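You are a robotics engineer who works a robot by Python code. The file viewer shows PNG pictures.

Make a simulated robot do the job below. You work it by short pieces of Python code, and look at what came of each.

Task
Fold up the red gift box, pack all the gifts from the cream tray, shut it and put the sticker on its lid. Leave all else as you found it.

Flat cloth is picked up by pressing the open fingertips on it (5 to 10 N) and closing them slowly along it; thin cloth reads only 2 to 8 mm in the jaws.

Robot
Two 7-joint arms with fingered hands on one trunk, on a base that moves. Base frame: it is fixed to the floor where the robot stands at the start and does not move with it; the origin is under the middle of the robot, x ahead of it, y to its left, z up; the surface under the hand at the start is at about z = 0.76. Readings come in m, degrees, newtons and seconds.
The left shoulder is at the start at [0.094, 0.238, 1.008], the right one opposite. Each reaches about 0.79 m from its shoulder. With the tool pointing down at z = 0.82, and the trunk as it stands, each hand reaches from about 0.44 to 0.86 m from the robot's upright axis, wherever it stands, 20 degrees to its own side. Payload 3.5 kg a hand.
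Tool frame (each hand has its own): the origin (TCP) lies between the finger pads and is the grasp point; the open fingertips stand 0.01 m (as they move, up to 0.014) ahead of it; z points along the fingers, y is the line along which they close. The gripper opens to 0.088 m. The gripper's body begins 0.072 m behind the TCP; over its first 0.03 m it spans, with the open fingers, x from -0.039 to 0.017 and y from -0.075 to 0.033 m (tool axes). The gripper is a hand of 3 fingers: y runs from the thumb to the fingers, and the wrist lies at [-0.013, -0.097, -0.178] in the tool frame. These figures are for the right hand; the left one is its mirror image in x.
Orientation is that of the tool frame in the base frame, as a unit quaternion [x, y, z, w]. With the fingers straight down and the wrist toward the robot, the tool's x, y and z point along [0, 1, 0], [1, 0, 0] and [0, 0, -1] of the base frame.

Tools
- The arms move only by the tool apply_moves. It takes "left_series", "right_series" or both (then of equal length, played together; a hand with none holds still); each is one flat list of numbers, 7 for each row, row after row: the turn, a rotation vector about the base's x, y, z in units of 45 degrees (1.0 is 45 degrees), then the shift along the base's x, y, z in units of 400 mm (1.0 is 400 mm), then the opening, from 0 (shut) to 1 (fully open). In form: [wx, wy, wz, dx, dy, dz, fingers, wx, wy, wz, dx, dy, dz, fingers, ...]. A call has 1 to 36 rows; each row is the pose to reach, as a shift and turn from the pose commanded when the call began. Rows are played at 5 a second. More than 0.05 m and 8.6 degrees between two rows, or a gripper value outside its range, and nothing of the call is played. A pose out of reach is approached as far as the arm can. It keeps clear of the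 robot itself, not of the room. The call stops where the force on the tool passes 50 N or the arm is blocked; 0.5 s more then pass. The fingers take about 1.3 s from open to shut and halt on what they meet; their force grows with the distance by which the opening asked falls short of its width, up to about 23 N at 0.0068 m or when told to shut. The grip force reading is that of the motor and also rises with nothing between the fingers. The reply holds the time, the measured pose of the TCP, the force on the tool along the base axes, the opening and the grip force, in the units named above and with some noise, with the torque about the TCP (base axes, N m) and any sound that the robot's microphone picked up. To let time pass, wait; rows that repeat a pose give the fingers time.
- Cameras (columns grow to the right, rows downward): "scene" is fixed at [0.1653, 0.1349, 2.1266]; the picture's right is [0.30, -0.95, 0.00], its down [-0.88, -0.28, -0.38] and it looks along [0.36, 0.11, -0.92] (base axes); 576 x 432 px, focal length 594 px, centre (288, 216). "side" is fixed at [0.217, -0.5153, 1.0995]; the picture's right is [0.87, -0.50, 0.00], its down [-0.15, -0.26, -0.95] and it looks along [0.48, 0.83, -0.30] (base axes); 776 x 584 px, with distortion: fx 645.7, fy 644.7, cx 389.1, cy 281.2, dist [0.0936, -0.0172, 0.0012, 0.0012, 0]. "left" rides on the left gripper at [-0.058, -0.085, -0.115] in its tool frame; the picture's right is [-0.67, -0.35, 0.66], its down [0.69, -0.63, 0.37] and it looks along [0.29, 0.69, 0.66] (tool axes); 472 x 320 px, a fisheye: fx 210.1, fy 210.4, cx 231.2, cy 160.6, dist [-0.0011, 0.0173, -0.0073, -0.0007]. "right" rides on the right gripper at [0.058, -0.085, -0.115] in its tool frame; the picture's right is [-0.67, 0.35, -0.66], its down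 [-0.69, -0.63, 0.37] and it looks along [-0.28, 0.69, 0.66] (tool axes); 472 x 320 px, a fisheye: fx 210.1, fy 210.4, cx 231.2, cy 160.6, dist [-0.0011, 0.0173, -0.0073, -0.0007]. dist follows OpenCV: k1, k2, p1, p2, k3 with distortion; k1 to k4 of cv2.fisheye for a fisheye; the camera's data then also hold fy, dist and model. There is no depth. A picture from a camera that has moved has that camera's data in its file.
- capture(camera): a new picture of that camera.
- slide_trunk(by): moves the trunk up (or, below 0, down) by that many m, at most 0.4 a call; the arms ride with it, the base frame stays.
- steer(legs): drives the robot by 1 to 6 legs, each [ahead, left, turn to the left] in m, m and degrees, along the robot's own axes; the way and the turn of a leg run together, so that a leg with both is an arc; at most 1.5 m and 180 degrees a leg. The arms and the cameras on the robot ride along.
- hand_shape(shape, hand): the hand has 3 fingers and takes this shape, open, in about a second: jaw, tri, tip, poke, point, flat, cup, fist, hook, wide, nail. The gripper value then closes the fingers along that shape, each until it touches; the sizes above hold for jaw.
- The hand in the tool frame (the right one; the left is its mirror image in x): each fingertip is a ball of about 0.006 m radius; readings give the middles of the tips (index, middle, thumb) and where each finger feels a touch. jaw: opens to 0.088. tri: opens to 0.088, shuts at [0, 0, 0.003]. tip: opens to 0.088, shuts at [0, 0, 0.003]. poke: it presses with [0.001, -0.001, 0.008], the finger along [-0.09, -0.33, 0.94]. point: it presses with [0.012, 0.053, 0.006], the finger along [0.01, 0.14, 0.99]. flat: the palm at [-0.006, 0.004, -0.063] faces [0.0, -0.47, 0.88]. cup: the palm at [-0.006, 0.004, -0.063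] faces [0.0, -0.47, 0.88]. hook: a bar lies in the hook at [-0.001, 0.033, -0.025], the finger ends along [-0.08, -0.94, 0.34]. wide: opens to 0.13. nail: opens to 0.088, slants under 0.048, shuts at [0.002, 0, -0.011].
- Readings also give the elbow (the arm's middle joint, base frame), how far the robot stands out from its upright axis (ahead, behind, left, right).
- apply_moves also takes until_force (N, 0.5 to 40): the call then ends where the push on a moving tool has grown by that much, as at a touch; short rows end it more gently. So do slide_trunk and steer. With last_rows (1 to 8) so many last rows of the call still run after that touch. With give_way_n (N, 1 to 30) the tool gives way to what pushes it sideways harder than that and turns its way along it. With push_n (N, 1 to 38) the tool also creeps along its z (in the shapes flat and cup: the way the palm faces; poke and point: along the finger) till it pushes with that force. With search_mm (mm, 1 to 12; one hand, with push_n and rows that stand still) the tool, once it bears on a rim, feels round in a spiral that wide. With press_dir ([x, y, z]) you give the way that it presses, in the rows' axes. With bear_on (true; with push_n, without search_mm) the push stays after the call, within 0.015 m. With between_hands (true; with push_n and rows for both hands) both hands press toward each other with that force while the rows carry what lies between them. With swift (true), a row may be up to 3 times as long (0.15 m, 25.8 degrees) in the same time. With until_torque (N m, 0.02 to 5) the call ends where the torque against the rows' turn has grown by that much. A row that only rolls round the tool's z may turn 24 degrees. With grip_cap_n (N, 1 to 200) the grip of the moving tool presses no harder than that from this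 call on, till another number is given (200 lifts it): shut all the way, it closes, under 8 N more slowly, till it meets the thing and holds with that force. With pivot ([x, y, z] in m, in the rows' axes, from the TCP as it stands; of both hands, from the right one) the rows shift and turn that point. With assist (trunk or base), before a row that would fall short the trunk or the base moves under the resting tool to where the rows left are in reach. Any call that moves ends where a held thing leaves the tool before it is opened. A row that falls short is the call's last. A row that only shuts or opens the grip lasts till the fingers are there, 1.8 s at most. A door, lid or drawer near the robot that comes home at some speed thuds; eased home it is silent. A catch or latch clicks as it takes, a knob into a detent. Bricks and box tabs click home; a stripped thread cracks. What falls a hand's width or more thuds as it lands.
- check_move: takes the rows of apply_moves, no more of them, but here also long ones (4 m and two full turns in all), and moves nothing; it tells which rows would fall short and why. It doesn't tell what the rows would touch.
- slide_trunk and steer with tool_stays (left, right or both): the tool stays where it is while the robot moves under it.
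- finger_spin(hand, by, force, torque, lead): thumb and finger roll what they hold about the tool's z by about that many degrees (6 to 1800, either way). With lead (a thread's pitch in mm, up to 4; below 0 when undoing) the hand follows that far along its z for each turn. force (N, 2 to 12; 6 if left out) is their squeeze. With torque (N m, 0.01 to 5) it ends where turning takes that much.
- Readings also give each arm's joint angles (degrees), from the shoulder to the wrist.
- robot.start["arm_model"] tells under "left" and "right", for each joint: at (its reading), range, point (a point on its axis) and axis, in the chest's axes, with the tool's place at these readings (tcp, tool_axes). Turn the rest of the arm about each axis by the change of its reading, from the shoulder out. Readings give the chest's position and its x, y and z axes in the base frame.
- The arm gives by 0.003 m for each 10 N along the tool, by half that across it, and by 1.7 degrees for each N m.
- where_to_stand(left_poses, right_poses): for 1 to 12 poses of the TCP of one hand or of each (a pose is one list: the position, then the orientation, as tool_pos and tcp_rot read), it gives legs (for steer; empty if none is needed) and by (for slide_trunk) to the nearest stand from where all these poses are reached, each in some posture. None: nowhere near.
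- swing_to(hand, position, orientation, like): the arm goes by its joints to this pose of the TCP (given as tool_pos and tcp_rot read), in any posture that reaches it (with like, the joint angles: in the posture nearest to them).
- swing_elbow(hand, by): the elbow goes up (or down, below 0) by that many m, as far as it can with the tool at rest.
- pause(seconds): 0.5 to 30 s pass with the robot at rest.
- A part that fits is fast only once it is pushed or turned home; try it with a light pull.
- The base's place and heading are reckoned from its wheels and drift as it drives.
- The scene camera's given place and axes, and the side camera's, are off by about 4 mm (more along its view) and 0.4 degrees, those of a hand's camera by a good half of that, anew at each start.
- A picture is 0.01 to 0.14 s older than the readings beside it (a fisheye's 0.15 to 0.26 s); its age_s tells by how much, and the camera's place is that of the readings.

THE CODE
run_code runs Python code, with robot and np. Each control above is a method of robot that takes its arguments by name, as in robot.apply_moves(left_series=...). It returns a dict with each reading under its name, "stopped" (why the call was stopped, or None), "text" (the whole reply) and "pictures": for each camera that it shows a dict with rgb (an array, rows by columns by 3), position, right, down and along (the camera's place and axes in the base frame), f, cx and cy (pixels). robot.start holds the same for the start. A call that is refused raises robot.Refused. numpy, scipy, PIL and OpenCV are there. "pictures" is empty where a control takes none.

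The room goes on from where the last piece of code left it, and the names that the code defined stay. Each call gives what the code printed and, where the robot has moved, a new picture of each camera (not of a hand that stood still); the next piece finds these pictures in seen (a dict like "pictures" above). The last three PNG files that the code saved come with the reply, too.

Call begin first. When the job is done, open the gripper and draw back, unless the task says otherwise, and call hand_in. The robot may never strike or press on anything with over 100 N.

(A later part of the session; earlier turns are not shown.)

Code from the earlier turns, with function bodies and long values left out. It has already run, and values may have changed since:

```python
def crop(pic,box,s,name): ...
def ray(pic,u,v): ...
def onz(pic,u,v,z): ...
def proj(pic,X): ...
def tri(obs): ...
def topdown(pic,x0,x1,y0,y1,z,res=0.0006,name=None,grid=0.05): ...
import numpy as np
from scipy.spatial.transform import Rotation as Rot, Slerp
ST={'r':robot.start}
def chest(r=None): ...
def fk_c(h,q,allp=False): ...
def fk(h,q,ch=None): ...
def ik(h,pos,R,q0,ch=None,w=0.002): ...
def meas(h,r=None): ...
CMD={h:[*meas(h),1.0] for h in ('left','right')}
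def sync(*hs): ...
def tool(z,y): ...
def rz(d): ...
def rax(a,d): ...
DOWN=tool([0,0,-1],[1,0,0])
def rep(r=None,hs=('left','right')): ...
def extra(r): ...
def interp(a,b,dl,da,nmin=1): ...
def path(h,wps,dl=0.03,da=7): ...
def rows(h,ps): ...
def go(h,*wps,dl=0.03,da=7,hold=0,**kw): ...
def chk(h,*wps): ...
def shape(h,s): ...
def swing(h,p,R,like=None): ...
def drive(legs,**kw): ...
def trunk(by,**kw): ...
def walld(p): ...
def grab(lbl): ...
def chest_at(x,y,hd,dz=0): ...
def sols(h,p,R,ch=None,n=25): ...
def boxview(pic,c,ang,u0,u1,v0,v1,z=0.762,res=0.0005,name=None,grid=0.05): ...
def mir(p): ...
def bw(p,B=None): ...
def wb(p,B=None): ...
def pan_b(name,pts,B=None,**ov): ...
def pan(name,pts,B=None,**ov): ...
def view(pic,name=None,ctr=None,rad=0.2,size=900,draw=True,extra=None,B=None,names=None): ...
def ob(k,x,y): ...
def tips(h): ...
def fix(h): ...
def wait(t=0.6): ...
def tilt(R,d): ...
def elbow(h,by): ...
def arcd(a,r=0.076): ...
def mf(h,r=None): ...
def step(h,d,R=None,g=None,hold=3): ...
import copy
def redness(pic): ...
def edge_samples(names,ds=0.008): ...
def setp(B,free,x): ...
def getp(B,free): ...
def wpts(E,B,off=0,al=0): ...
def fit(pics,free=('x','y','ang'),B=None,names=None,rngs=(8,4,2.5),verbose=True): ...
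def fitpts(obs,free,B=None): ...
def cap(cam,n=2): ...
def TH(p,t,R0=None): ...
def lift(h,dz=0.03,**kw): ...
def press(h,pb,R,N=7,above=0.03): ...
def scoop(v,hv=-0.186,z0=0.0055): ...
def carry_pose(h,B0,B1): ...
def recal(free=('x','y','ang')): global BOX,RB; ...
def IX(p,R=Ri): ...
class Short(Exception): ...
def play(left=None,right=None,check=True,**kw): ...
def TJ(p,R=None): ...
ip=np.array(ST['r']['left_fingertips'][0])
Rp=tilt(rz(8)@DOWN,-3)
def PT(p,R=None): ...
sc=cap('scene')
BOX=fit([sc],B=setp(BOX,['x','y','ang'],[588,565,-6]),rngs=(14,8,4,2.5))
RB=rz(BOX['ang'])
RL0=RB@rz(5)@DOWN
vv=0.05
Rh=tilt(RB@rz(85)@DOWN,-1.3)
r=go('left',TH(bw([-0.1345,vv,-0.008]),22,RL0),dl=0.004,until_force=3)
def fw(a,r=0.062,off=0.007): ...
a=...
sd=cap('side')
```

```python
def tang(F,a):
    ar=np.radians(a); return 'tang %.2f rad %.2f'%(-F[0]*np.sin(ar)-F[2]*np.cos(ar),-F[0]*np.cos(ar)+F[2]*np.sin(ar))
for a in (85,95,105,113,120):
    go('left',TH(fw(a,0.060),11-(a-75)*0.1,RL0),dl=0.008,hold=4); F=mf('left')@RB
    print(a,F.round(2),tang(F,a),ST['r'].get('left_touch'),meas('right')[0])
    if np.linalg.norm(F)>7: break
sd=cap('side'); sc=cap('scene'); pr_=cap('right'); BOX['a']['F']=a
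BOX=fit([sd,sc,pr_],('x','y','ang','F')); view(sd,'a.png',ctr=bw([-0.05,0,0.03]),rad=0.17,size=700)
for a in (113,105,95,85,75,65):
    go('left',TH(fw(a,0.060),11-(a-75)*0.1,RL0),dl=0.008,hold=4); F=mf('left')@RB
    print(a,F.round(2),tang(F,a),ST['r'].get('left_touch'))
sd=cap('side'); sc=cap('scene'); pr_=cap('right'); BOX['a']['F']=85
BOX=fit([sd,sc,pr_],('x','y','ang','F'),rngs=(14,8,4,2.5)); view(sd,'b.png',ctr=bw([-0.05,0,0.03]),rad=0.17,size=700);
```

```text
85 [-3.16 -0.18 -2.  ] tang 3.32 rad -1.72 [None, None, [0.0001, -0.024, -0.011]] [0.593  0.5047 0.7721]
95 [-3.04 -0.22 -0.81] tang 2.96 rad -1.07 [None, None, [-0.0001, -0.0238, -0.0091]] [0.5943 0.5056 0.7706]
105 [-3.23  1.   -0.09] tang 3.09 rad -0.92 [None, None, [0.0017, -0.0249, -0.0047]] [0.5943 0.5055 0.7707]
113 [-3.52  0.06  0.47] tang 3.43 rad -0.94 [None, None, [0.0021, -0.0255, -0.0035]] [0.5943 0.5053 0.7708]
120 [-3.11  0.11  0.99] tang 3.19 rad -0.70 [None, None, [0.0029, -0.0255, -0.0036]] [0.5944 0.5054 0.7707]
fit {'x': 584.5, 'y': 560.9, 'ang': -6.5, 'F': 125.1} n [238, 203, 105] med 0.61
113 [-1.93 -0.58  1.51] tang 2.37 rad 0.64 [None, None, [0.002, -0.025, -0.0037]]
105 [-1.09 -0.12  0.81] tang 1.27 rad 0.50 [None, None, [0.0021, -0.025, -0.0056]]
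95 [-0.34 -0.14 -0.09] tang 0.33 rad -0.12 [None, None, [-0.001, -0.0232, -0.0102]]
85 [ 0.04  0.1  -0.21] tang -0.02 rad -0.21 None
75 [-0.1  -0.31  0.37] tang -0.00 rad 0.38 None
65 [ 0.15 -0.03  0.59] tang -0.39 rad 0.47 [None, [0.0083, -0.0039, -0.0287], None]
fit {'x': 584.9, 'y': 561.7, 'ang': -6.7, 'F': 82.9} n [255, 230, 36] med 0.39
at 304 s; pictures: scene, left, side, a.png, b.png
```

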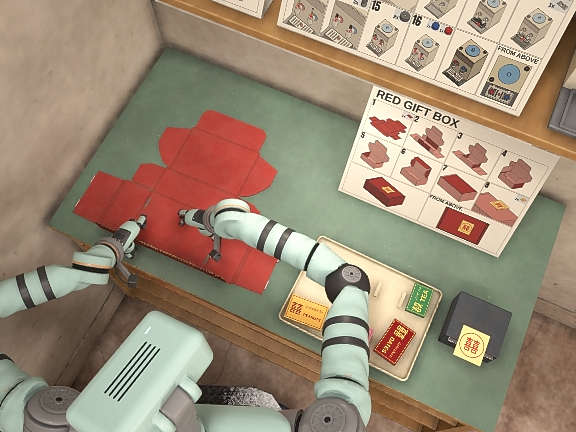

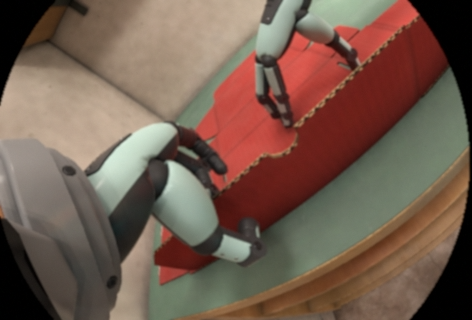

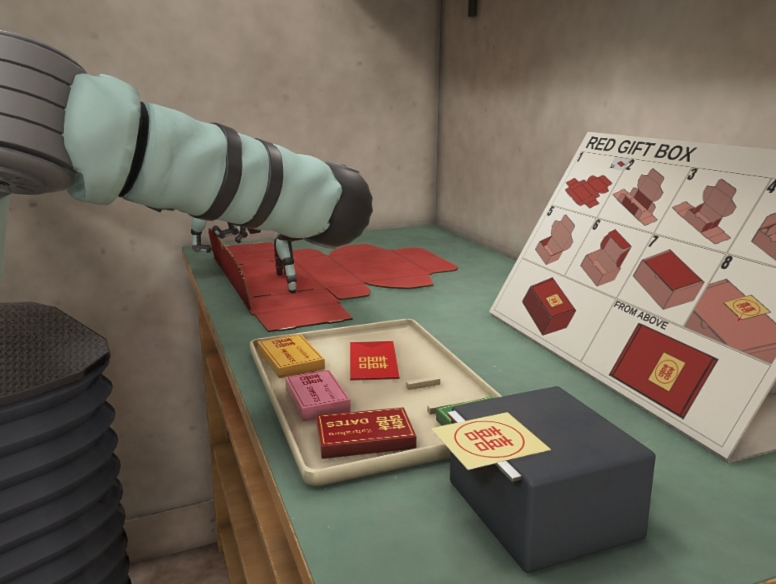

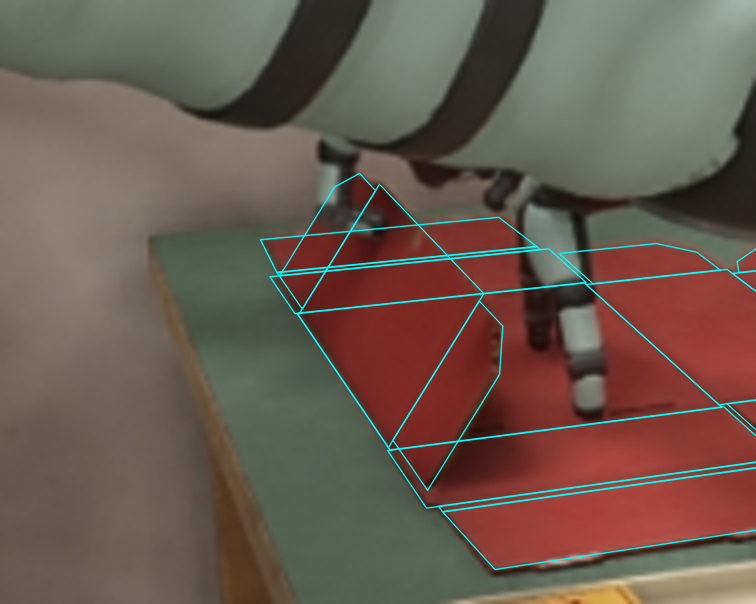

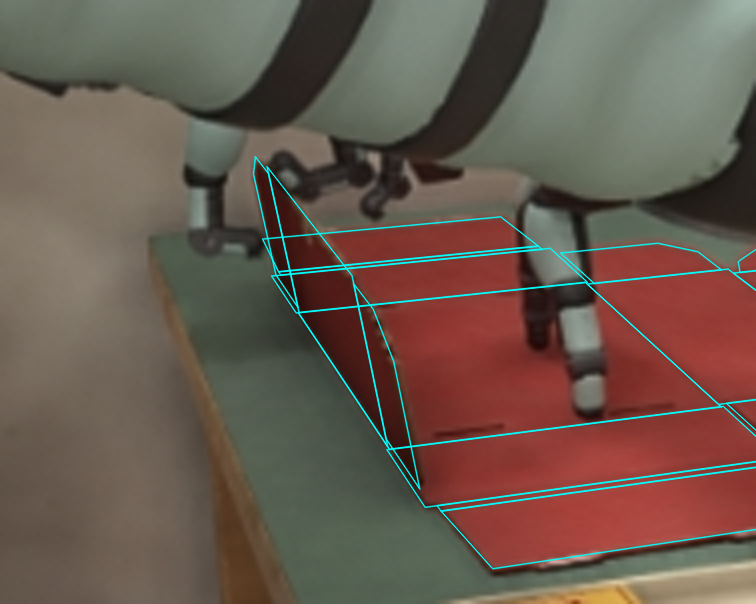

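```python
go('left',TH(fw(80,0.060),10,RL0)); step('left',[0,0,0.06],hold=0)
lift('right',0.04); go('right',(bw([0.05,-0.25,0.14]),))
shape('left','jaw'); shape('right','jaw')
BOX['a']['F']=90
ps,bs=recal(('x','y','ang','F'))
BOX=fit(list(ps.values()),('x','y','ang','F')); RB=rz(BOX['ang'])
view(ps['side'],'a.png',ctr=bw([0,0,0.03]),rad=0.2,size=700); view(ps['right'],'b.png',ctr=bw([0,0,0.03]),rad=0.25,size=700); rep()
```

```text
scene fit {'x': 585.8, 'y': 560.5, 'ang': -6.5, 'F': 90.0} n [163] med 0.37
side fit {'x': 585.4, 'y': 563.8, 'ang': -6.8, 'F': 84.9} n [256] med 0.38
left fit {'x': 593.0, 'y': 562.7, 'ang': -7.4, 'F': 90.0} n [118] med 0.48
right fit {'x': 583.4, 'y': 560.7, 'ang': -6.2, 'F': 85.7} n [150] med 0.55
fit {'x': 585.1, 'y': 561.4, 'ang': -6.5, 'F': 84.6} n [233, 259, 211, 148] med 0.62
L [0.5378, 0.6207, 0.8722] F [0.0, -0.1, -0.5] op 0.0799 g 0.0 elb [0.19, 0.82, 1.06] q [69, 79, -58, 124, 63, -64, 78]
R [0.605, 0.3058, 0.8978] F [0.5, -0.6, -0.2] op 0.0872 g 0.0 elb [0.49, -0.07, 1.05] q [79, 65, -56, 108, 109, -66, 13]
at 314 s; pictures: scene, right, left, side, a.png, b.png
```

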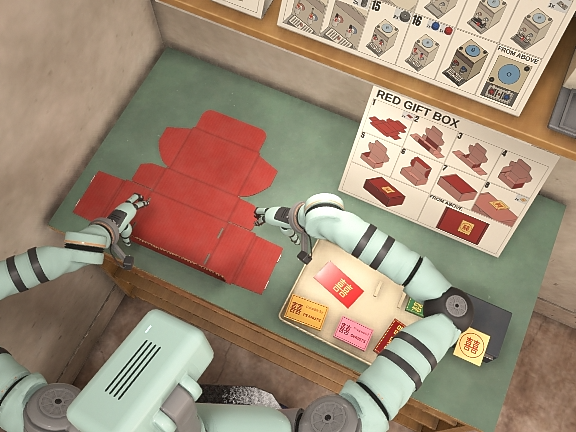

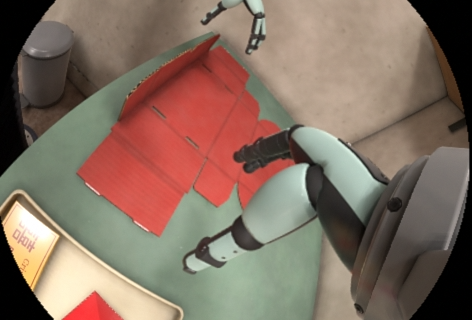

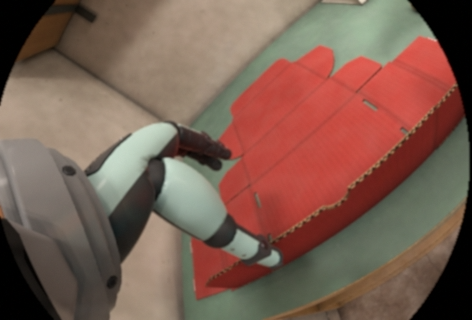

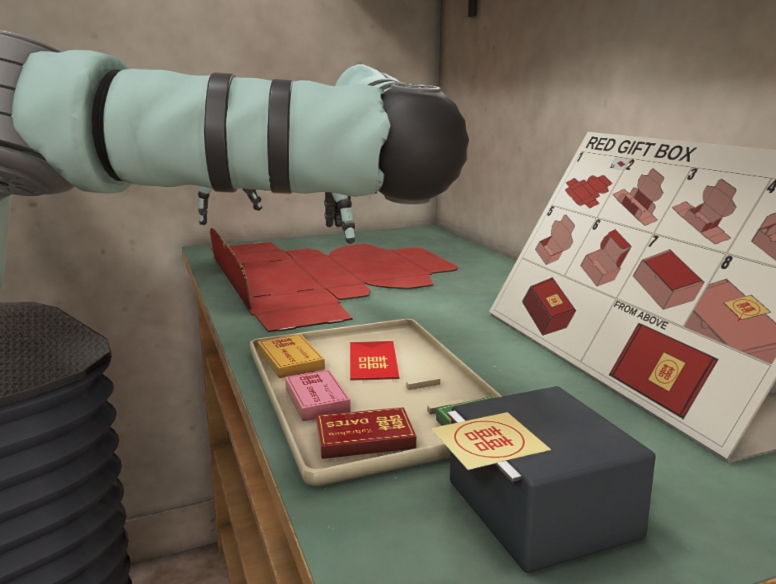

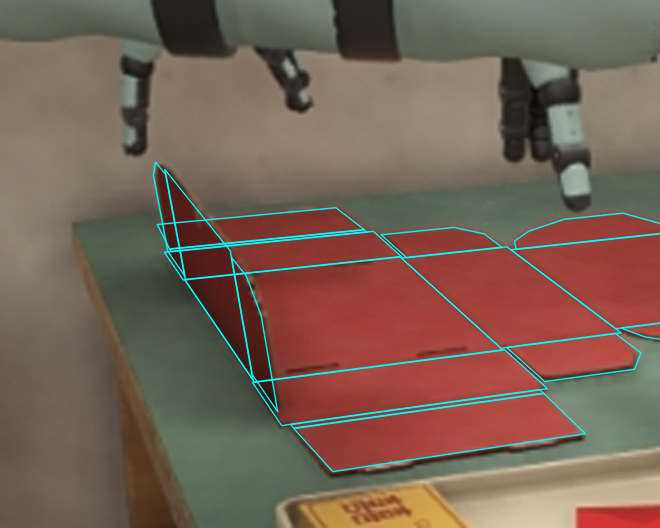

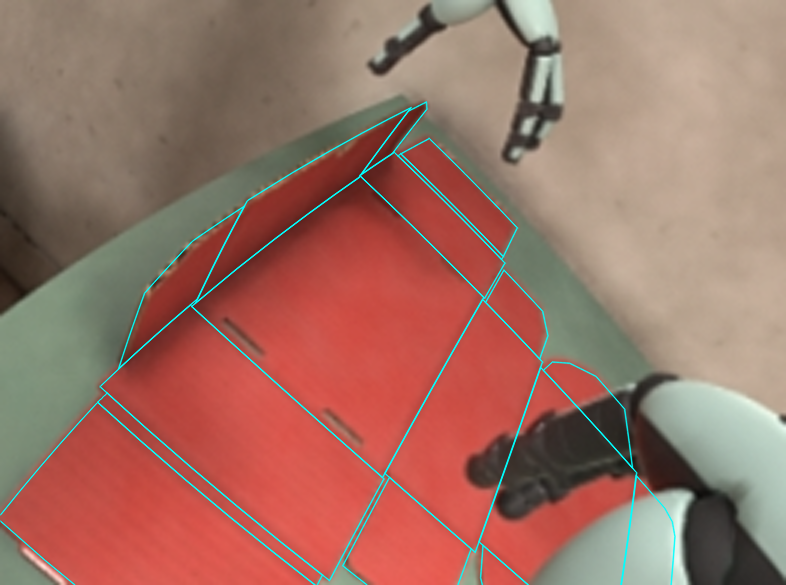

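```python
def lidpt(a,dl=16,rl=0.06,v=-0.108,off=0.007):
    a_=np.radians(a); l=np.radians(a+dl)
    return np.array([0.0695+0.073*np.cos(a_)+rl*np.cos(l)+off*np.sin(l),v,0.073*np.sin(a_)+rl*np.sin(l)-off*np.cos(l)])
fg=np.array([-0.002,0.026,0.003])
def forkR(rho,sl=12):
    r=np.radians(rho); R=tool([0,1,0],[np.sin(r),0,-np.cos(r)]); return RB@rax([1,0,0],-sl)@R
def FK(pb,rho,sl=12): R=forkR(rho,sl); return (bw(pb)-R@fg,R)
print(forkR(40).round(2))
q=np.array(ST['r']['right_joint angles'],float)
for a,pb,rho in [(0,[0.18,-0.2,0.07],40),(0,[0.18,-0.108,0.07],40)]+[(a,lidpt(a),np.clip(a+10,40,95)) for a in (30,50,70,90,110,122)]:
    p,R=FK(pb,rho); q,e,ea=ik('right',p,R,q); pts=fk('right',q)[2]; print(a,np.round(pb,3),q.round(),round(e,4),pts[3].round(2),pts[5].round(2))
print(chk('right',FK([0.18,-0.22,0.12],40),FK([0.18,-0.108,0.07],40),FK(lidpt(60),70),FK(lidpt(90),95),FK(lidpt(122),95)))
Rg=tilt(RB@DOWN,8)
go('left',(bw([-0.075,0.0,0.11]),Rg,0.45)); fix('left'); go('left',(bw([-0.0735,0.0,0.045]),),dl=0.015)
go('left',(None,None,0.0),hold=3); rep(hs=['left']); print(ST['r']['left_fingertips'])
```

```text
[[ 0.78  0.62  0.11]
 [ 0.05 -0.23  0.97]
 [ 0.63 -0.75 -0.21]]
0 [ 0.18 -0.2   0.07] [ 71.  58. -64.  94.  69. -37. 158.] 0.0 [ 0.49 -0.05  1.  ] [0.64 0.19 0.95]
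0 [ 0.18  -0.108  0.07 ] [ 77.  43. -65.  81.  66. -41. 162.] 0.0 [0.51 0.03 0.99] [0.65 0.29 0.95]
30 [ 0.179 -0.108  0.075] [ 78.  43. -65.  82.  67. -42. 163.] 0.0 [0.52 0.03 0.99] [0.65 0.29 0.96]
50 [ 0.147 -0.108  0.108] [ 69.  44. -58.  96.  39. -48. 169.] 0.0 [0.5  0.01 0.96] [0.59 0.29 0.96]
70 [ 0.106 -0.108  0.128] [ 62.  42. -56. 107.  15. -51. 168.] 0.0 [0.48 0.   0.92] [0.54 0.28 0.94]
90 [ 0.06  -0.108  0.133] [ 56.  41. -57. 113.  -4. -52. 167.] 0.0 [ 0.46 -0.    0.9 ] [0.49 0.28 0.91]
110 [ 0.015 -0.108  0.121] [ 51.  37. -59. 118.  -7. -59. 167.] 0.0 [ 0.45 -0.    0.87] [0.45 0.29 0.9 ]
122 [-0.009 -0.108  0.107] [ 48.  35. -60. 120. -10. -61. 168.] 0.0 [0.43 0.   0.86] [0.42 0.29 0.88]
every row is in reach
right fingertips at the last pose, as now bent (base frame): [[0.586, 0.454, 0.87], [0.588, 0.452, 0.856], [0.488, 0.459, 0.857]]
L [0.5118, 0.5704, 0.806] F [0.7, 0.5, -0.4] op 0.0 g 23.1 elb [0.25, 0.8, 1.04] q [74, 67, -67, 119, 78, -76, 74]
  | left_mean force: [-0.12, 0.07, 0.11]
  | left_touch: [[-0.004, -0.0003, 0.0042], [0.0077, -0.0013, 0.002], [-0.0014, -0.0032, 0.0008]]
  | right_mean force: [-0.01, 0.11, 0.11]
  | left joints allow a turn about the tool's z of: [120.0, -70.0]
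[[-0.0049, 0.0031, 0.0028], [0.0082, 0.0035, 0.0024], [-0.0012, -0.0066, 0.0021]]
at 322 s; pictures: scene, left, side
```

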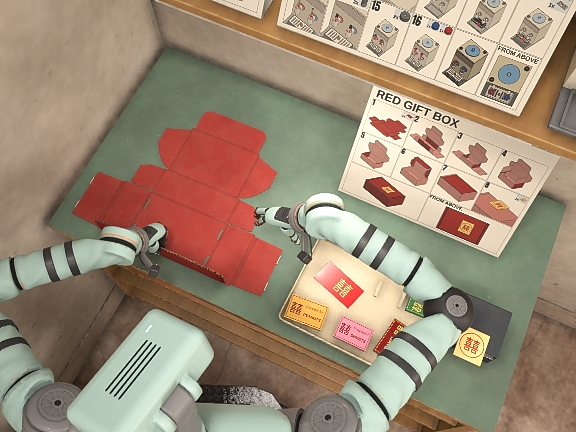

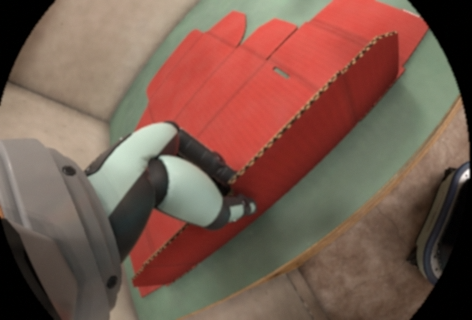

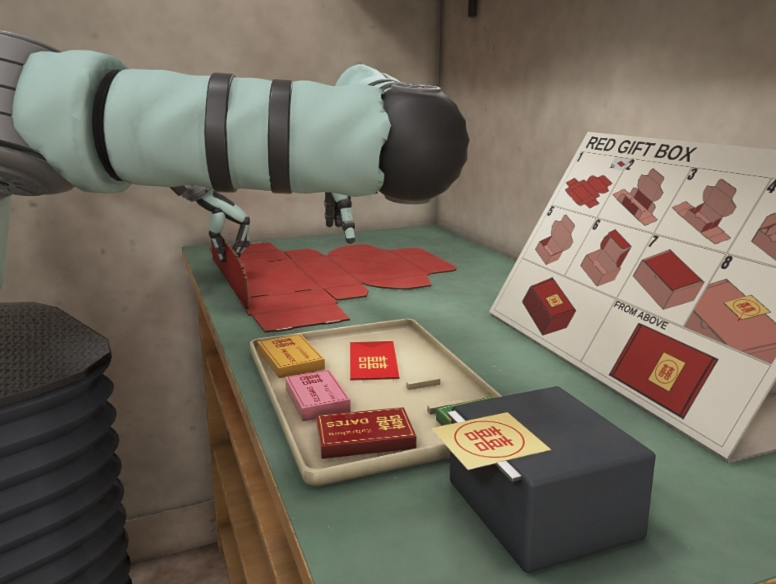

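```python
q=np.array([80,60,-70,95,-140,40,-50.])
for a,pb,rho in [(0,[0.18,-0.22,0.12],40),(0,[0.18,-0.108,0.07],40)]+[(a,lidpt(a),np.clip(a+10,40,95)) for a in (50,70,90,110,122)]:
    p,R=FK(pb,rho); q,e,ea=ik('right',p,R,q); pts=fk('right',q)[2]; print(a,np.round(pb,3),q.round(),round(e,4),pts[3].round(2),pts[5].round(2))
    if pb[1]==-0.22: q0=q.copy()
go('right',(CMD['right'][0]+[0.03,-0.03,0.06],None,0.45))
swing('right',*FK([0.17,-0.25,0.18],40),like=q0); rep(hs=['right'])
sync('left'); pL0,RL_0,_=CMD['left']; hinge=bw([-0.0695,0,0]); ax=RB@[0,1,0]
def see(t): D=rax(ax,-t); return (hinge+D@(pL0-hinge),rax(ax,-t*0.85)@RL_0,0.0)
r=play(left=[see(0)]*5+[see(t) for t in np.arange(3,37,3)]+[see(36)]*3,push_n=5,press_dir=[0,0,-1]); rep(hs=['left']); print(wb(meas('left')[0]))
```

```text
0 [ 0.18 -0.22  0.12] [  75.   65.  -64.   99. -123.   40.  -43.] 0.0 [ 0.49 -0.07  1.03] [0.63 0.17 1.  ]
0 [ 0.18  -0.108  0.07 ] [  79.   43.  -68.   81. -134.   39.  -36.] 0.0 [0.52 0.03 1.  ] [0.65 0.29 0.95]
50 [ 0.147 -0.108  0.108] [  69.   43.  -56.   95. -161.   47.  -42.] 0.0006 [0.5  0.01 0.95] [0.6  0.28 0.96]
70 [ 0.106 -0.108  0.128] [  41.   16.  -18.  101. -161.   49. -105.] 0.0029 [0.39 0.07 0.81] [0.56 0.26 0.93]
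90 [ 0.06  -0.108  0.133] [  24.  -20.   -0.  108. -161.   50. -161.] 0.0019 [0.24 0.19 0.79] [0.5  0.27 0.89]
110 [ 0.015 -0.108  0.121] [  15.  -20.   -9.  113. -161.   46. -159.] 0.0022 [0.2  0.18 0.78] [0.46 0.28 0.88]
122 [-0.009 -0.108  0.107] [   9.  -20.  -13.  115. -161.   43. -159.] 0.0021 [0.18 0.17 0.78] [0.43 0.28 0.86]
R [0.711, 0.2954, 0.9627] F [0.6, 0.6, 0.4] op 0.0392 g 0.1 elb [0.47, -0.1, 1.07] q [78, 74, -60, 106, -115, 44, -47]
  | left_touch: [[-0.0045, -0.0012, 0.0044], [0.0099, -0.0016, 0.0023], [-0.0008, -0.0039, 0.0013]]
L [0.4866, 0.572, 0.8009] F [0.3, 0.6, 4.2] op 0.0 g 23.1 elb [0.15, 0.82, 0.99] q [45, 74, -56, 135, 21, -60, 92]
  | left_mean force: [0.54, 0.22, 4.49]
  | left_touch: [[-0.0052, -0.0012, 0.0037], [0.0103, -0.0011, 0.0019], [-0.0011, -0.004, 0.0013]]
  | right_mean force: [0.12, -0.07, 0.01]
  | left joints allow a turn about the tool's z of: [290.0, -110.0]
[-0.09910606 -0.0006501   0.0399    ]
at 332 s; pictures: scene, right, left, side
```

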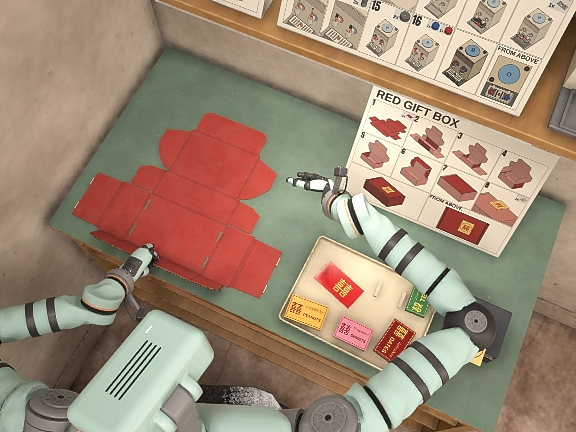

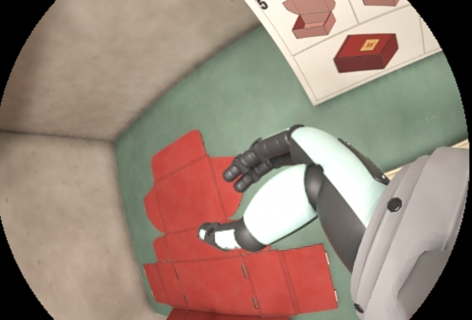

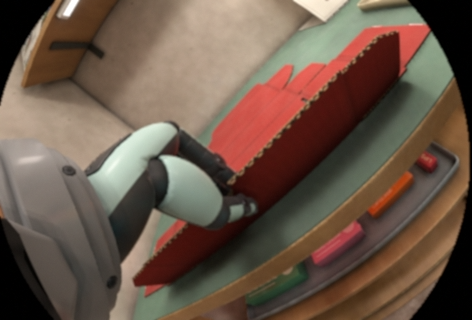

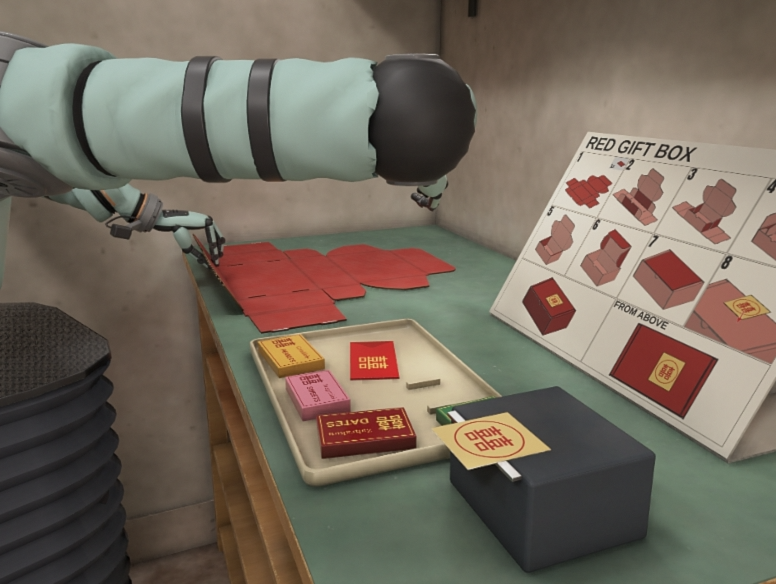

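```python
r=play(left=[see(t) for t in (30,24,18,12,6,0)]+[see(0)]*2); print(mf('left'))
def lf(h,du=0.03):
    s=h/0.17; return (pL0+RB@[du*s,0,0]+[0,0,h-0.006*s],rax(ax,15*s)@RL_0,0.0)
r=play(left=[lf(h) for h in np.arange(0.01,0.171,0.02)]+[lf(0.17)]*3); rep(hs=['left'])
sd=cap('side'); sc=cap('scene'); pr_=cap('right')
view(sd,'a.png',ctr=bw([0.1,0,0.06]),rad=0.28,draw=False); view(sc,'b.png',ctr=bw([0.08,0,0.06]),rad=0.33,draw=False,size=700); view(pr_,'c.png',ctr=bw([0.15,-0.05,0.05]),rad=0.25,draw=False);
```

```text
[-0.51 -0.53  2.21]
L [0.5412, 0.5645, 0.969] F [0.1, -0.4, -0.8] op 0.0 g 23.2 elb [0.3, 0.76, 1.13] q [102, 62, -68, 98, 125, -104, 70]
  | left_mean force: [-0.06, 0.42, -0.51]
  | left_touch: [[-0.0048, -0.0016, 0.0036], [0.0095, -0.0016, 0.0019], [-0.0001, -0.0045, 0.0023]]
  | right_mean force: [-0.04, 0.13, -0.04]
  | left joints allow a turn about the tool's z of: [70.0, -90.0]
at 336 s; pictures: scene, left, side, a.png, b.png, c.png
```

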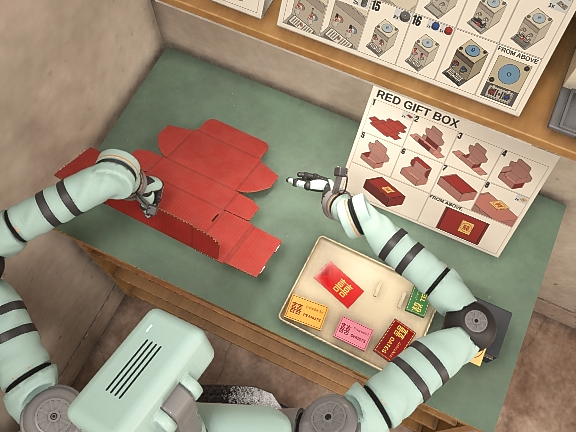

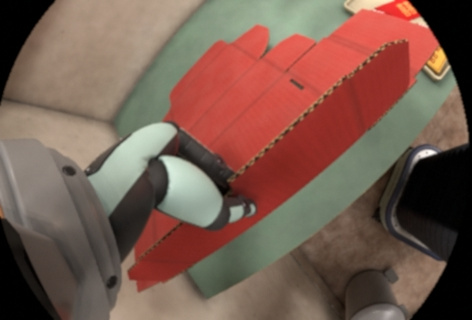

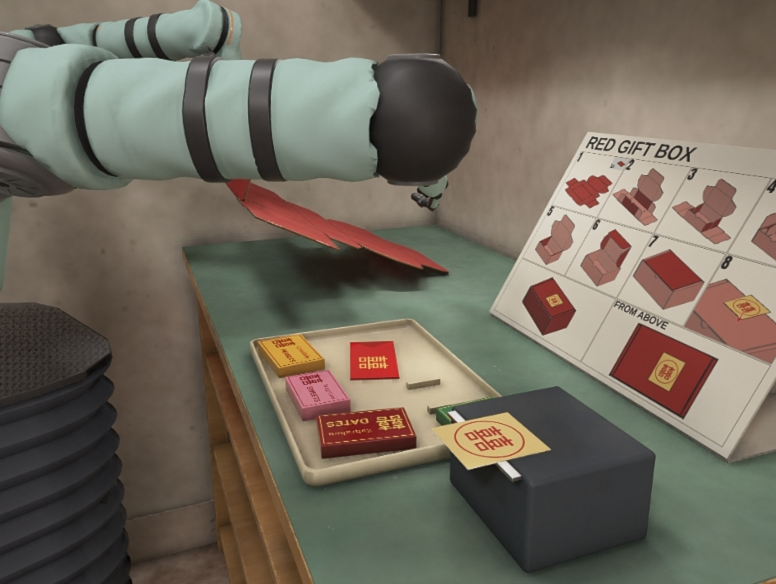

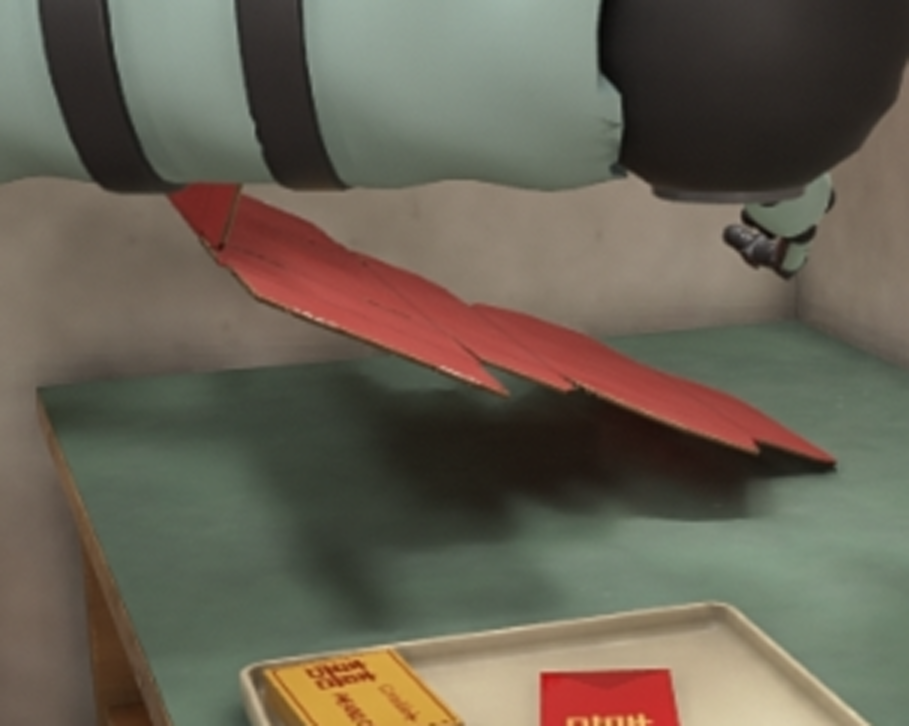

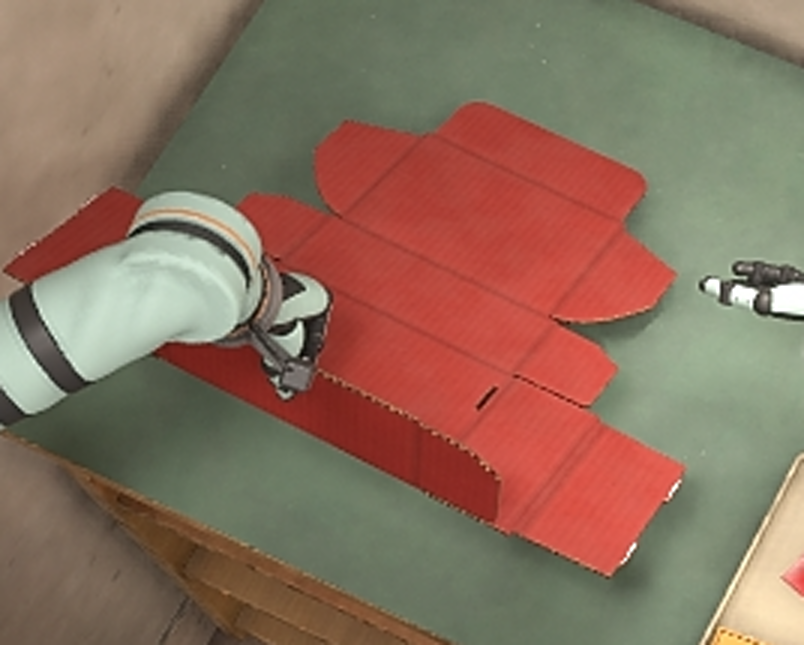

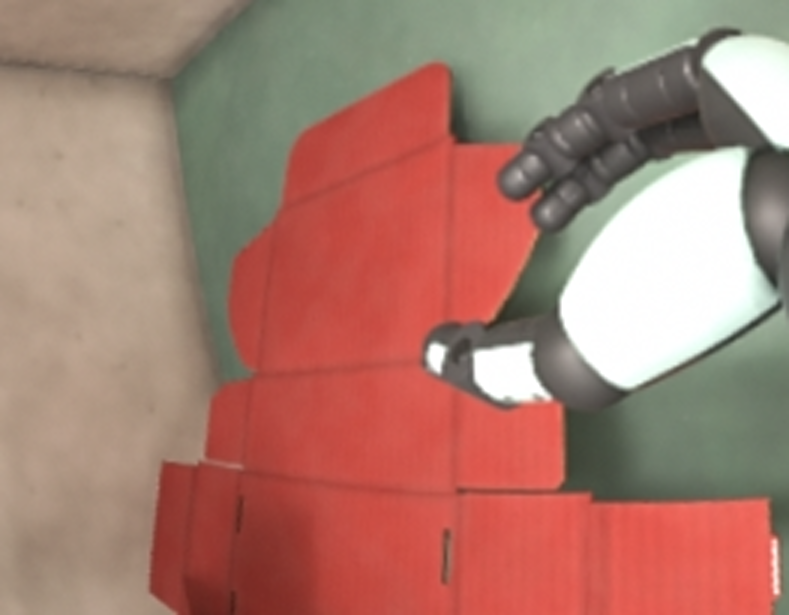

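```python
def BR(B): return rz(B['ang'])@rax([0,1,0],B.get('pit',0))@rax([1,0,0],B.get('rol',0))
def bw(p,B=None):
    B=B or BOX; return np.asarray(p,float)@BR(B).T+B['c']
def wb(p,B=None):
    B=B or BOX; return (np.asarray(p,float)-B['c'])@BR(B)
def setp(B,free,x):
    B=copy.deepcopy(B)
    for k,v in zip(free,x):
        if k in ('x','y','z'): B['c']['xyz'.index(k)]=v/1000
        elif k in ('ang','pit','rol'): B[k]=v
        else:
            for kk in k.split('+'): B['a'][kk]=v
    return B
def getp(B,free): return np.array([B['c']['xyz'.index(k)]*1000 if k in ('x','y','z') else B.get(k,0) if k in ('ang','pit','rol') else B['a'][k.split('+')[0]] for k in free],float)
fr=('x','y','z','ang','pit','rol','B+lid+tuck','F')
Bt=setp(BOX,fr,[597,558,893,-6.5,25,0,1,80])
Bt=fitpts([('tuck',(.341,-.085),ob('a',835,466)),('iR',(.063,-.26),ob('a',508,395)),('iR',(.063,-.26),ob('b',685,467)),('iR',(-.063,-.26),ob('b',612,577)),('dR',(.249,-.162),ob('b',677,273)),('dR',(.249,-.162),ob('a',759,453)),('dL',(.249,.162),ob('b',347,121)),('iL',(-.063,.26),ob('b',4,271)),('eBR',(.073,-.1705),ob('c',563,487)),('lid',(.2775,-.097),ob('c',453,143)),('eFR',(-.073,-.1705),ob('a',220,250))],fr,Bt)
Bt=fit([sd,sc,pr_],fr,Bt,rngs=(4,2.5)); view(pr_,'c.png',ctr=bw([0.15,-0.05,0.05]),rad=0.25,B=Bt)
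for p in [(0.17,-0.108),(0.2,-0.108),(0.2,-0.16),(0.23,-0.108)]: print(p,wb(pan('dR',p,Bt)).round(3))
def forkR(rho,sl=12,yw=0):
    r=np.radians(rho); R=tool([0,1,0],[np.sin(r),0,-np.cos(r)]); return RB@rz(yw)@rax([1,0,0],-sl)@R
def FK(pb,rho,sl=12,yw=0): R=forkR(rho,sl,yw); return (bw(pb)-R@fg,R)
for sl,yw,rho in [(12,0,75),(30,0,75),(30,0,90),(30,-15,80),(45,0,80)]:
  for q in ([80,60,-70,100,-140,45,-40.],[80,60,-70,100,40,-45,140.]):
    o=[]
    for a in (70,122):
        p,R=FK(lidpt(a),rho,sl,yw); q,e,ea=ik('right',p,R,np.array(q)); o.append((q.round().astype(int).tolist(),round(e,3),round(fk('right',q)[2][3][2],2)))
    print(sl,yw,rho,o)
```

```text
fitpts {'x': 584.7, 'y': 557.0, 'z': 899.8, 'ang': -9.7, 'pit': 25.4, 'rol': 0.4, 'B+lid+tuck': 1.1, 'F': 106.0} res [ 0.1 -0.7  0.7 -1.5  0.1 -0.  -0.8 -0.2 -0.5  1.4 -0.6  1.1 -1.5  0.
 -1.6 -0.3  1.3 -0.4  0.6 -2.9 -0.6  0.4]
fit {'x': 585.1, 'y': 555.8, 'z': 899.2, 'ang': -9.6, 'pit': 25.0, 'rol': 0.7, 'B+lid+tuck': 1.0, 'F': 52.3} n [74, 211, 90] med 0.36
(0.17, -0.108) [ 0.149 -0.122  0.067]
(0.2, -0.108) [ 0.177 -0.123  0.056]
(0.2, -0.16) [ 0.173 -0.175  0.055]
(0.23, -0.108) [ 0.204 -0.125  0.044]
12 0 75 [([49, 30, -31, 102, -161, 50, -82], np.float64(0.003), np.float64(0.86)), ([12, -20, -10, 115, -161, 51, -145], np.float64(0.006), np.float64(0.78))]
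12 0 75 [([62, 42, -54, 107, 22, -54, 168], np.float64(0.0), np.float64(0.92)), ([48, 31, -52, 123, 14, -73, 169], np.float64(0.0), np.float64(0.85))]
30 0 75 [([106, 49, -98, 105, -161, 52, -24], np.float64(0.001), np.float64(1.12)), ([141, 23, -131, 120, -161, 58, 25], np.float64(0.003), np.float64(1.25))]
30 0 75 [([79, 46, -66, 107, 45, -68, 167], np.float64(0.0), np.float64(1.0)), ([59, 30, -54, 123, 39, -98, 169], np.float64(0.0), np.float64(0.89))]
30 0 90 [([76, 48, -63, 104, -161, 51, -68], np.float64(0.003), np.float64(0.99)), ([157, -6, -144, 119, -161, 61, 48], np.float64(0.006), np.float64(1.25))]
30 0 90 [([74, 46, -65, 108, 29, -60, 157], np.float64(0.0), np.float64(0.98)), ([65, 38, -65, 124, 25, -85, 167], np.float64(0.0), np.float64(0.92))]
30 -15 80 [([142, 17, -144, 105, -161, 51, 37], np.float64(0.001), np.float64(1.24)), ([156, -5, -144, 118, -161, 60, 62], np.float64(0.0), np.float64(1.25))]
30 -15 80 [([67, 30, -51, 106, 36, -94, 169], np.float64(0.0), np.float64(0.92)), ([50, 14, -49, 119, 25, -114, 169], np.float64(0.0), np.float64(0.83))]
45 0 80 [([100, 46, -87, 104, -159, 69, -52], np.float64(0.0), np.float64(1.09)), ([140, 24, -129, 119, -161, 59, 9], np.float64(0.0), np.float64(1.25))]
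45 0 80 [([90, 44, -74, 103, 58, -76, 159], np.float64(0.0), np.float64(1.05)), ([70, 30, -58, 120, 55, -111, 169], np.float64(0.0), np.float64(0.93))]
at 336 s; pictures: c.png
```

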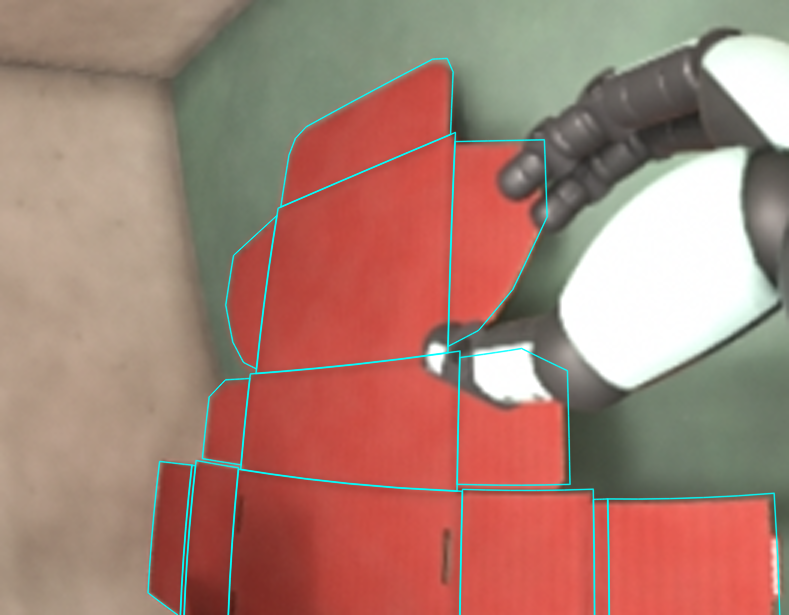

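```python
BOX=setp(BOX,['x','y','ang','F'],[585,556,-9.6,85]); RB=rz(BOX['ang'])
print(wb(pan('dR',(0.2,-0.108),Bt)).round(3))
q=np.array([80,60,-70,100,70,-45,150.])
for pb,rho,sl in [([0.178,-0.22,0.14],20,15),([0.178,-0.20,0.04],20,10),([0.178,-0.108,0.04],20,10),([0.178,-0.108,0.075],45,15),(lidpt(60),70,20),(lidpt(90),90,25),(lidpt(122),95,25)]:
    p,R=FK(pb,rho,sl); q,e,ea=ik('right',p,R,q); pts=fk('right',q)[2]; print(np.round(pb,3),q.round(),round(e,4),pts[3].round(2),pts[5].round(2))
    if pb[1]==-0.22: q0=q.copy()
swing('right',*FK([0.15,-0.24,0.18],20,15),like=q0); rep(hs=['right'])
go('right',FK([0.178,-0.20,0.10],20,12),FK([0.178,-0.19,0.04],20,10)); fix('right'); rep(hs=['right'])
r=go('right',FK([0.178,-0.108,0.04],20,10),dl=0.005,until_force=2.5); rep(hs=['right']); print(wb(tips('right')).round(3))
sd=cap('side');sc=cap('scene'); view(sd,'a.png',ctr=bw([0.1,0,0.06]),rad=0.25,draw=False,size=700); view(sc,'b.png',ctr=bw([0.15,-0.1,0.06]),rad=0.2,draw=False,size=700);
```

```text
[ 0.182 -0.108  0.056]
[ 0.178 -0.22   0.14 ] [ 84.  68. -67.  97. 103. -53. 165.] 0.0 [ 0.49 -0.07  1.07] [0.65 0.17 1.06]
[ 0.178 -0.2    0.04 ] [ 72.  59. -68.  91.  91. -38. 159.] 0.0 [ 0.49 -0.05  1.01] [0.65 0.18 0.94]
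[ 0.178 -0.108  0.04 ] [ 79.  44. -70.  77.  88. -40. 163.] 0.0 [0.52 0.03 1.  ] [0.66 0.27 0.94]
[ 0.178 -0.108  0.075] [ 73.  43. -59.  89.  57. -51. 169.] 0.0 [0.51 0.02 0.97] [0.62 0.28 0.96]
[ 0.127 -0.108  0.12 ] [ 68.  44. -56. 106.  37. -64. 169.] 0.0 [0.5  0.01 0.95] [0.55 0.29 0.97]
[ 0.06  -0.108  0.133] [ 66.  43. -61. 119.  23. -74. 166.] 0.0 [0.49 0.01 0.94] [0.48 0.29 0.96]
[-0.009 -0.108  0.107] [ 59.  37. -66. 125.  12. -83. 168.] 0.0 [0.47 0.02 0.9 ] [0.41 0.3  0.93]
R [0.6862, 0.2985, 0.9663] F [-0.7, 0.3, 0.1] op 0.0392 g 0.1 elb [0.47, -0.09, 1.12] q [94, 77, -75, 108, 107, -50, 169]
  | left_touch: [[-0.0052, -0.0017, 0.0031], [0.0092, -0.001, 0.0032], [-0.0007, -0.0051, 0.0019]]
R [0.7201, 0.3425, 0.8272] F [0.4, -0.1, 0.1] op 0.0392 g 0.1 elb [0.5, -0.04, 1.03] q [79, 60, -77, 91, 91, -32, 161]
  | left_touch: [[-0.0052, -0.0019, 0.0025], [0.0083, -0.0014, 0.0024], [-0.001, -0.0054, 0.002]]
  | right joints allow a turn about the tool's z of: [60.0, -170.0]
R [0.7352, 0.4252, 0.8251] F [0.2, -0.8, -0.8] op 0.0392 g 0.1 elb [0.52, 0.03, 1.02] q [83, 46, -78, 78, 89, -34, 165]
  | left_touch: [[-0.0048, -0.0019, 0.0031], [0.0093, -0.0009, 0.0023], [-0.0006, -0.0052, 0.0019]]
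  | right joints allow a turn about the tool's z of: [70.0, -80.0]
[[ 0.183 -0.105  0.041]
 [ 0.171 -0.106  0.036]
 [ 0.161 -0.097  0.087]]
at 347 s; pictures: scene, right, side, a.png, b.png
```

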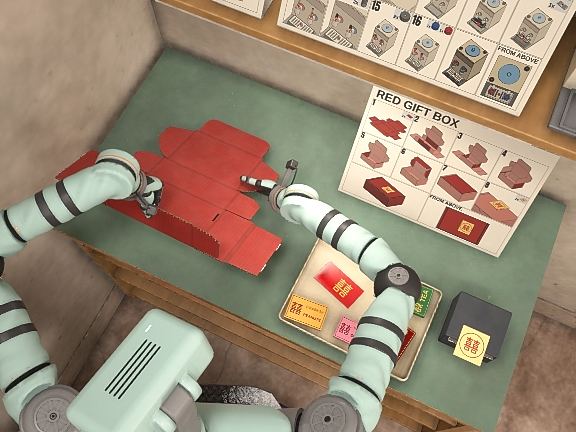

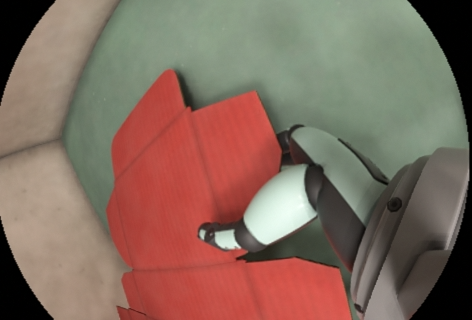

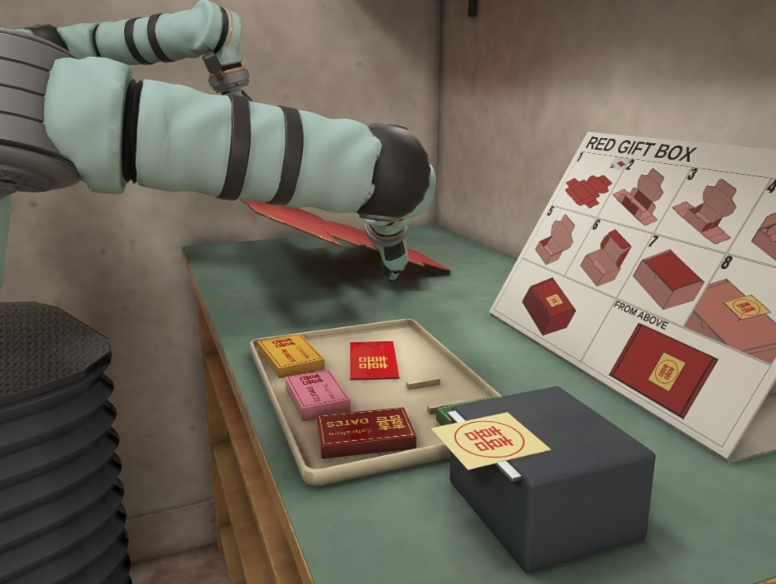

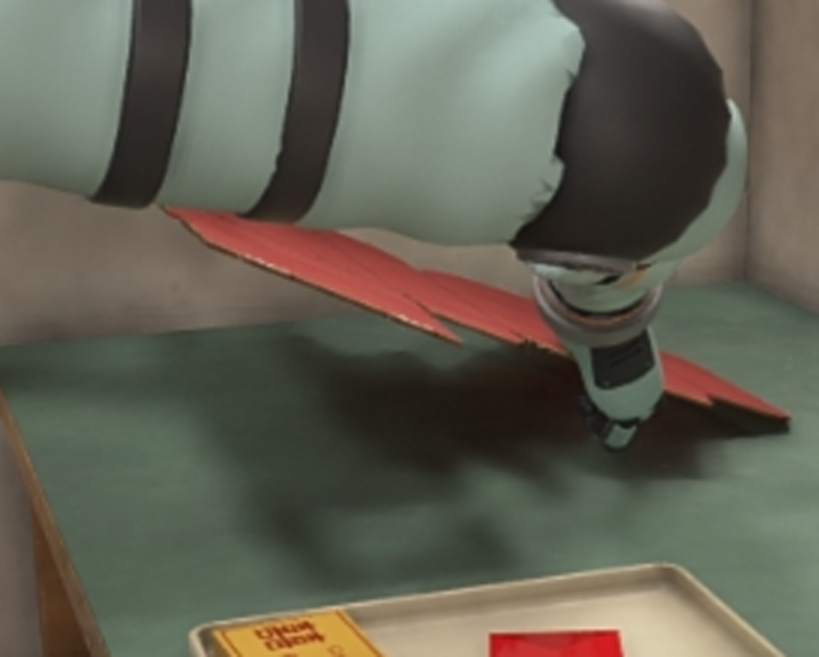

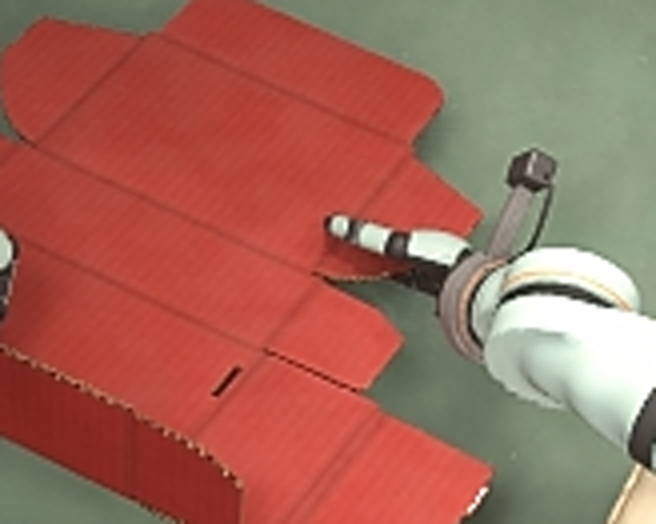

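```python
def both(lw,rw,dl=0.02,da=6,hold=0,**kw):
    a=path('left',lw,dl,da); b=path('right',rw,dl,da); n=max(len(a),len(b))
    def rs(h,p):
        p=[tuple(CMD[h])]+p; out=[]
        for s in np.arange(1,n+1)/n*(len(p)-1):
            i=min(int(s),len(p)-2); f=s-i; A,B_=p[i],p[i+1]
            out.append((A[0]+(B_[0]-A[0])*f,Rot.from_rotvec(Rot.from_matrix(B_[1]@A[1].T).as_rotvec()*f).as_matrix()@A[1],A[2]+(B_[2]-A[2])*f))
        return out+[out[-1]]*hold
    return play(left=rs('left',a),right=rs('right',b),**kw)
r=both([(bw([-0.075,0,0.12]),tilt(RB@DOWN,8)),(bw([-0.084,0,0.046]),tilt(RB@DOWN,-8))],[FK([0.178,-0.105,0.068],35,12)],dl=0.015,hold=3); rep()
go('left',(None,None,0.4),hold=1); step('left',RB@[-0.015,0,0.075],hold=0)
sd=cap('side');sc=cap('scene');pr_=cap('right');pl=cap('left')
Bt=setp(BOX,fr,[583,556,780,-9.6,-15,0,0,85]); Bt=fit([sd,sc,pr_,pl],fr[:-1],Bt,rngs=(14,8,4,2.5))
view(sd,'a.png',ctr=bw([0.1,0,0.06]),rad=0.25,B=Bt,size=700); view(sc,'b.png',ctr=bw([0.08,0,0.06]),rad=0.33,B=Bt,size=700); rep(hs=['right'])
```

```text
L [0.5032, 0.5704, 0.8069] F [-0.1, 0.4, 0.7] op 0.0 g 23.4 elb [0.19, 0.81, 1.01] q [61, 72, -60, 128, 54, -64, 76]
R [0.7267, 0.4303, 0.8512] F [0.2, 0.4, 0.1] op 0.0396 g 0.0 elb [0.51, 0.02, 1.0] q [78, 45, -67, 86, 66, -44, 174]
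  | left_mean force: [0.5, 0.37, 0.98]
  | left_touch: [[-0.0051, -0.0022, 0.003], [0.0093, -0.0022, 0.0027], [-0.001, -0.0054, 0.0023]]
  | right_mean force: [-0.14, -0.08, -0.74]
  | right_touch: [[0.0115, 0.022, -0.052], -, -]
  | left joints allow a turn about the tool's z of: [30.0, -60.0]
  | right joints allow a turn about the tool's z of: [70.0, -70.0]
fit {'x': 575.4, 'y': 558.0, 'z': 789.9, 'ang': -8.9, 'pit': -10.6, 'rol': -3.6, 'B+lid+tuck': 2.5} n [148, 248, 47, 144] med 0.6
R [0.7266, 0.4302, 0.8512] F [-0.1, 0.3, -1.1] op 0.0395 g 0.0 elb [0.51, 0.02, 1.0] q [78, 45, -67, 86, 66, -44, 174]
  | right_touch: [[0.0116, 0.0227, -0.0522], -, -]
  | left joints allow a turn about the tool's z of: [290.0, -60.0]
at 353 s; pictures: scene, right, left, side, a.png, b.png
```

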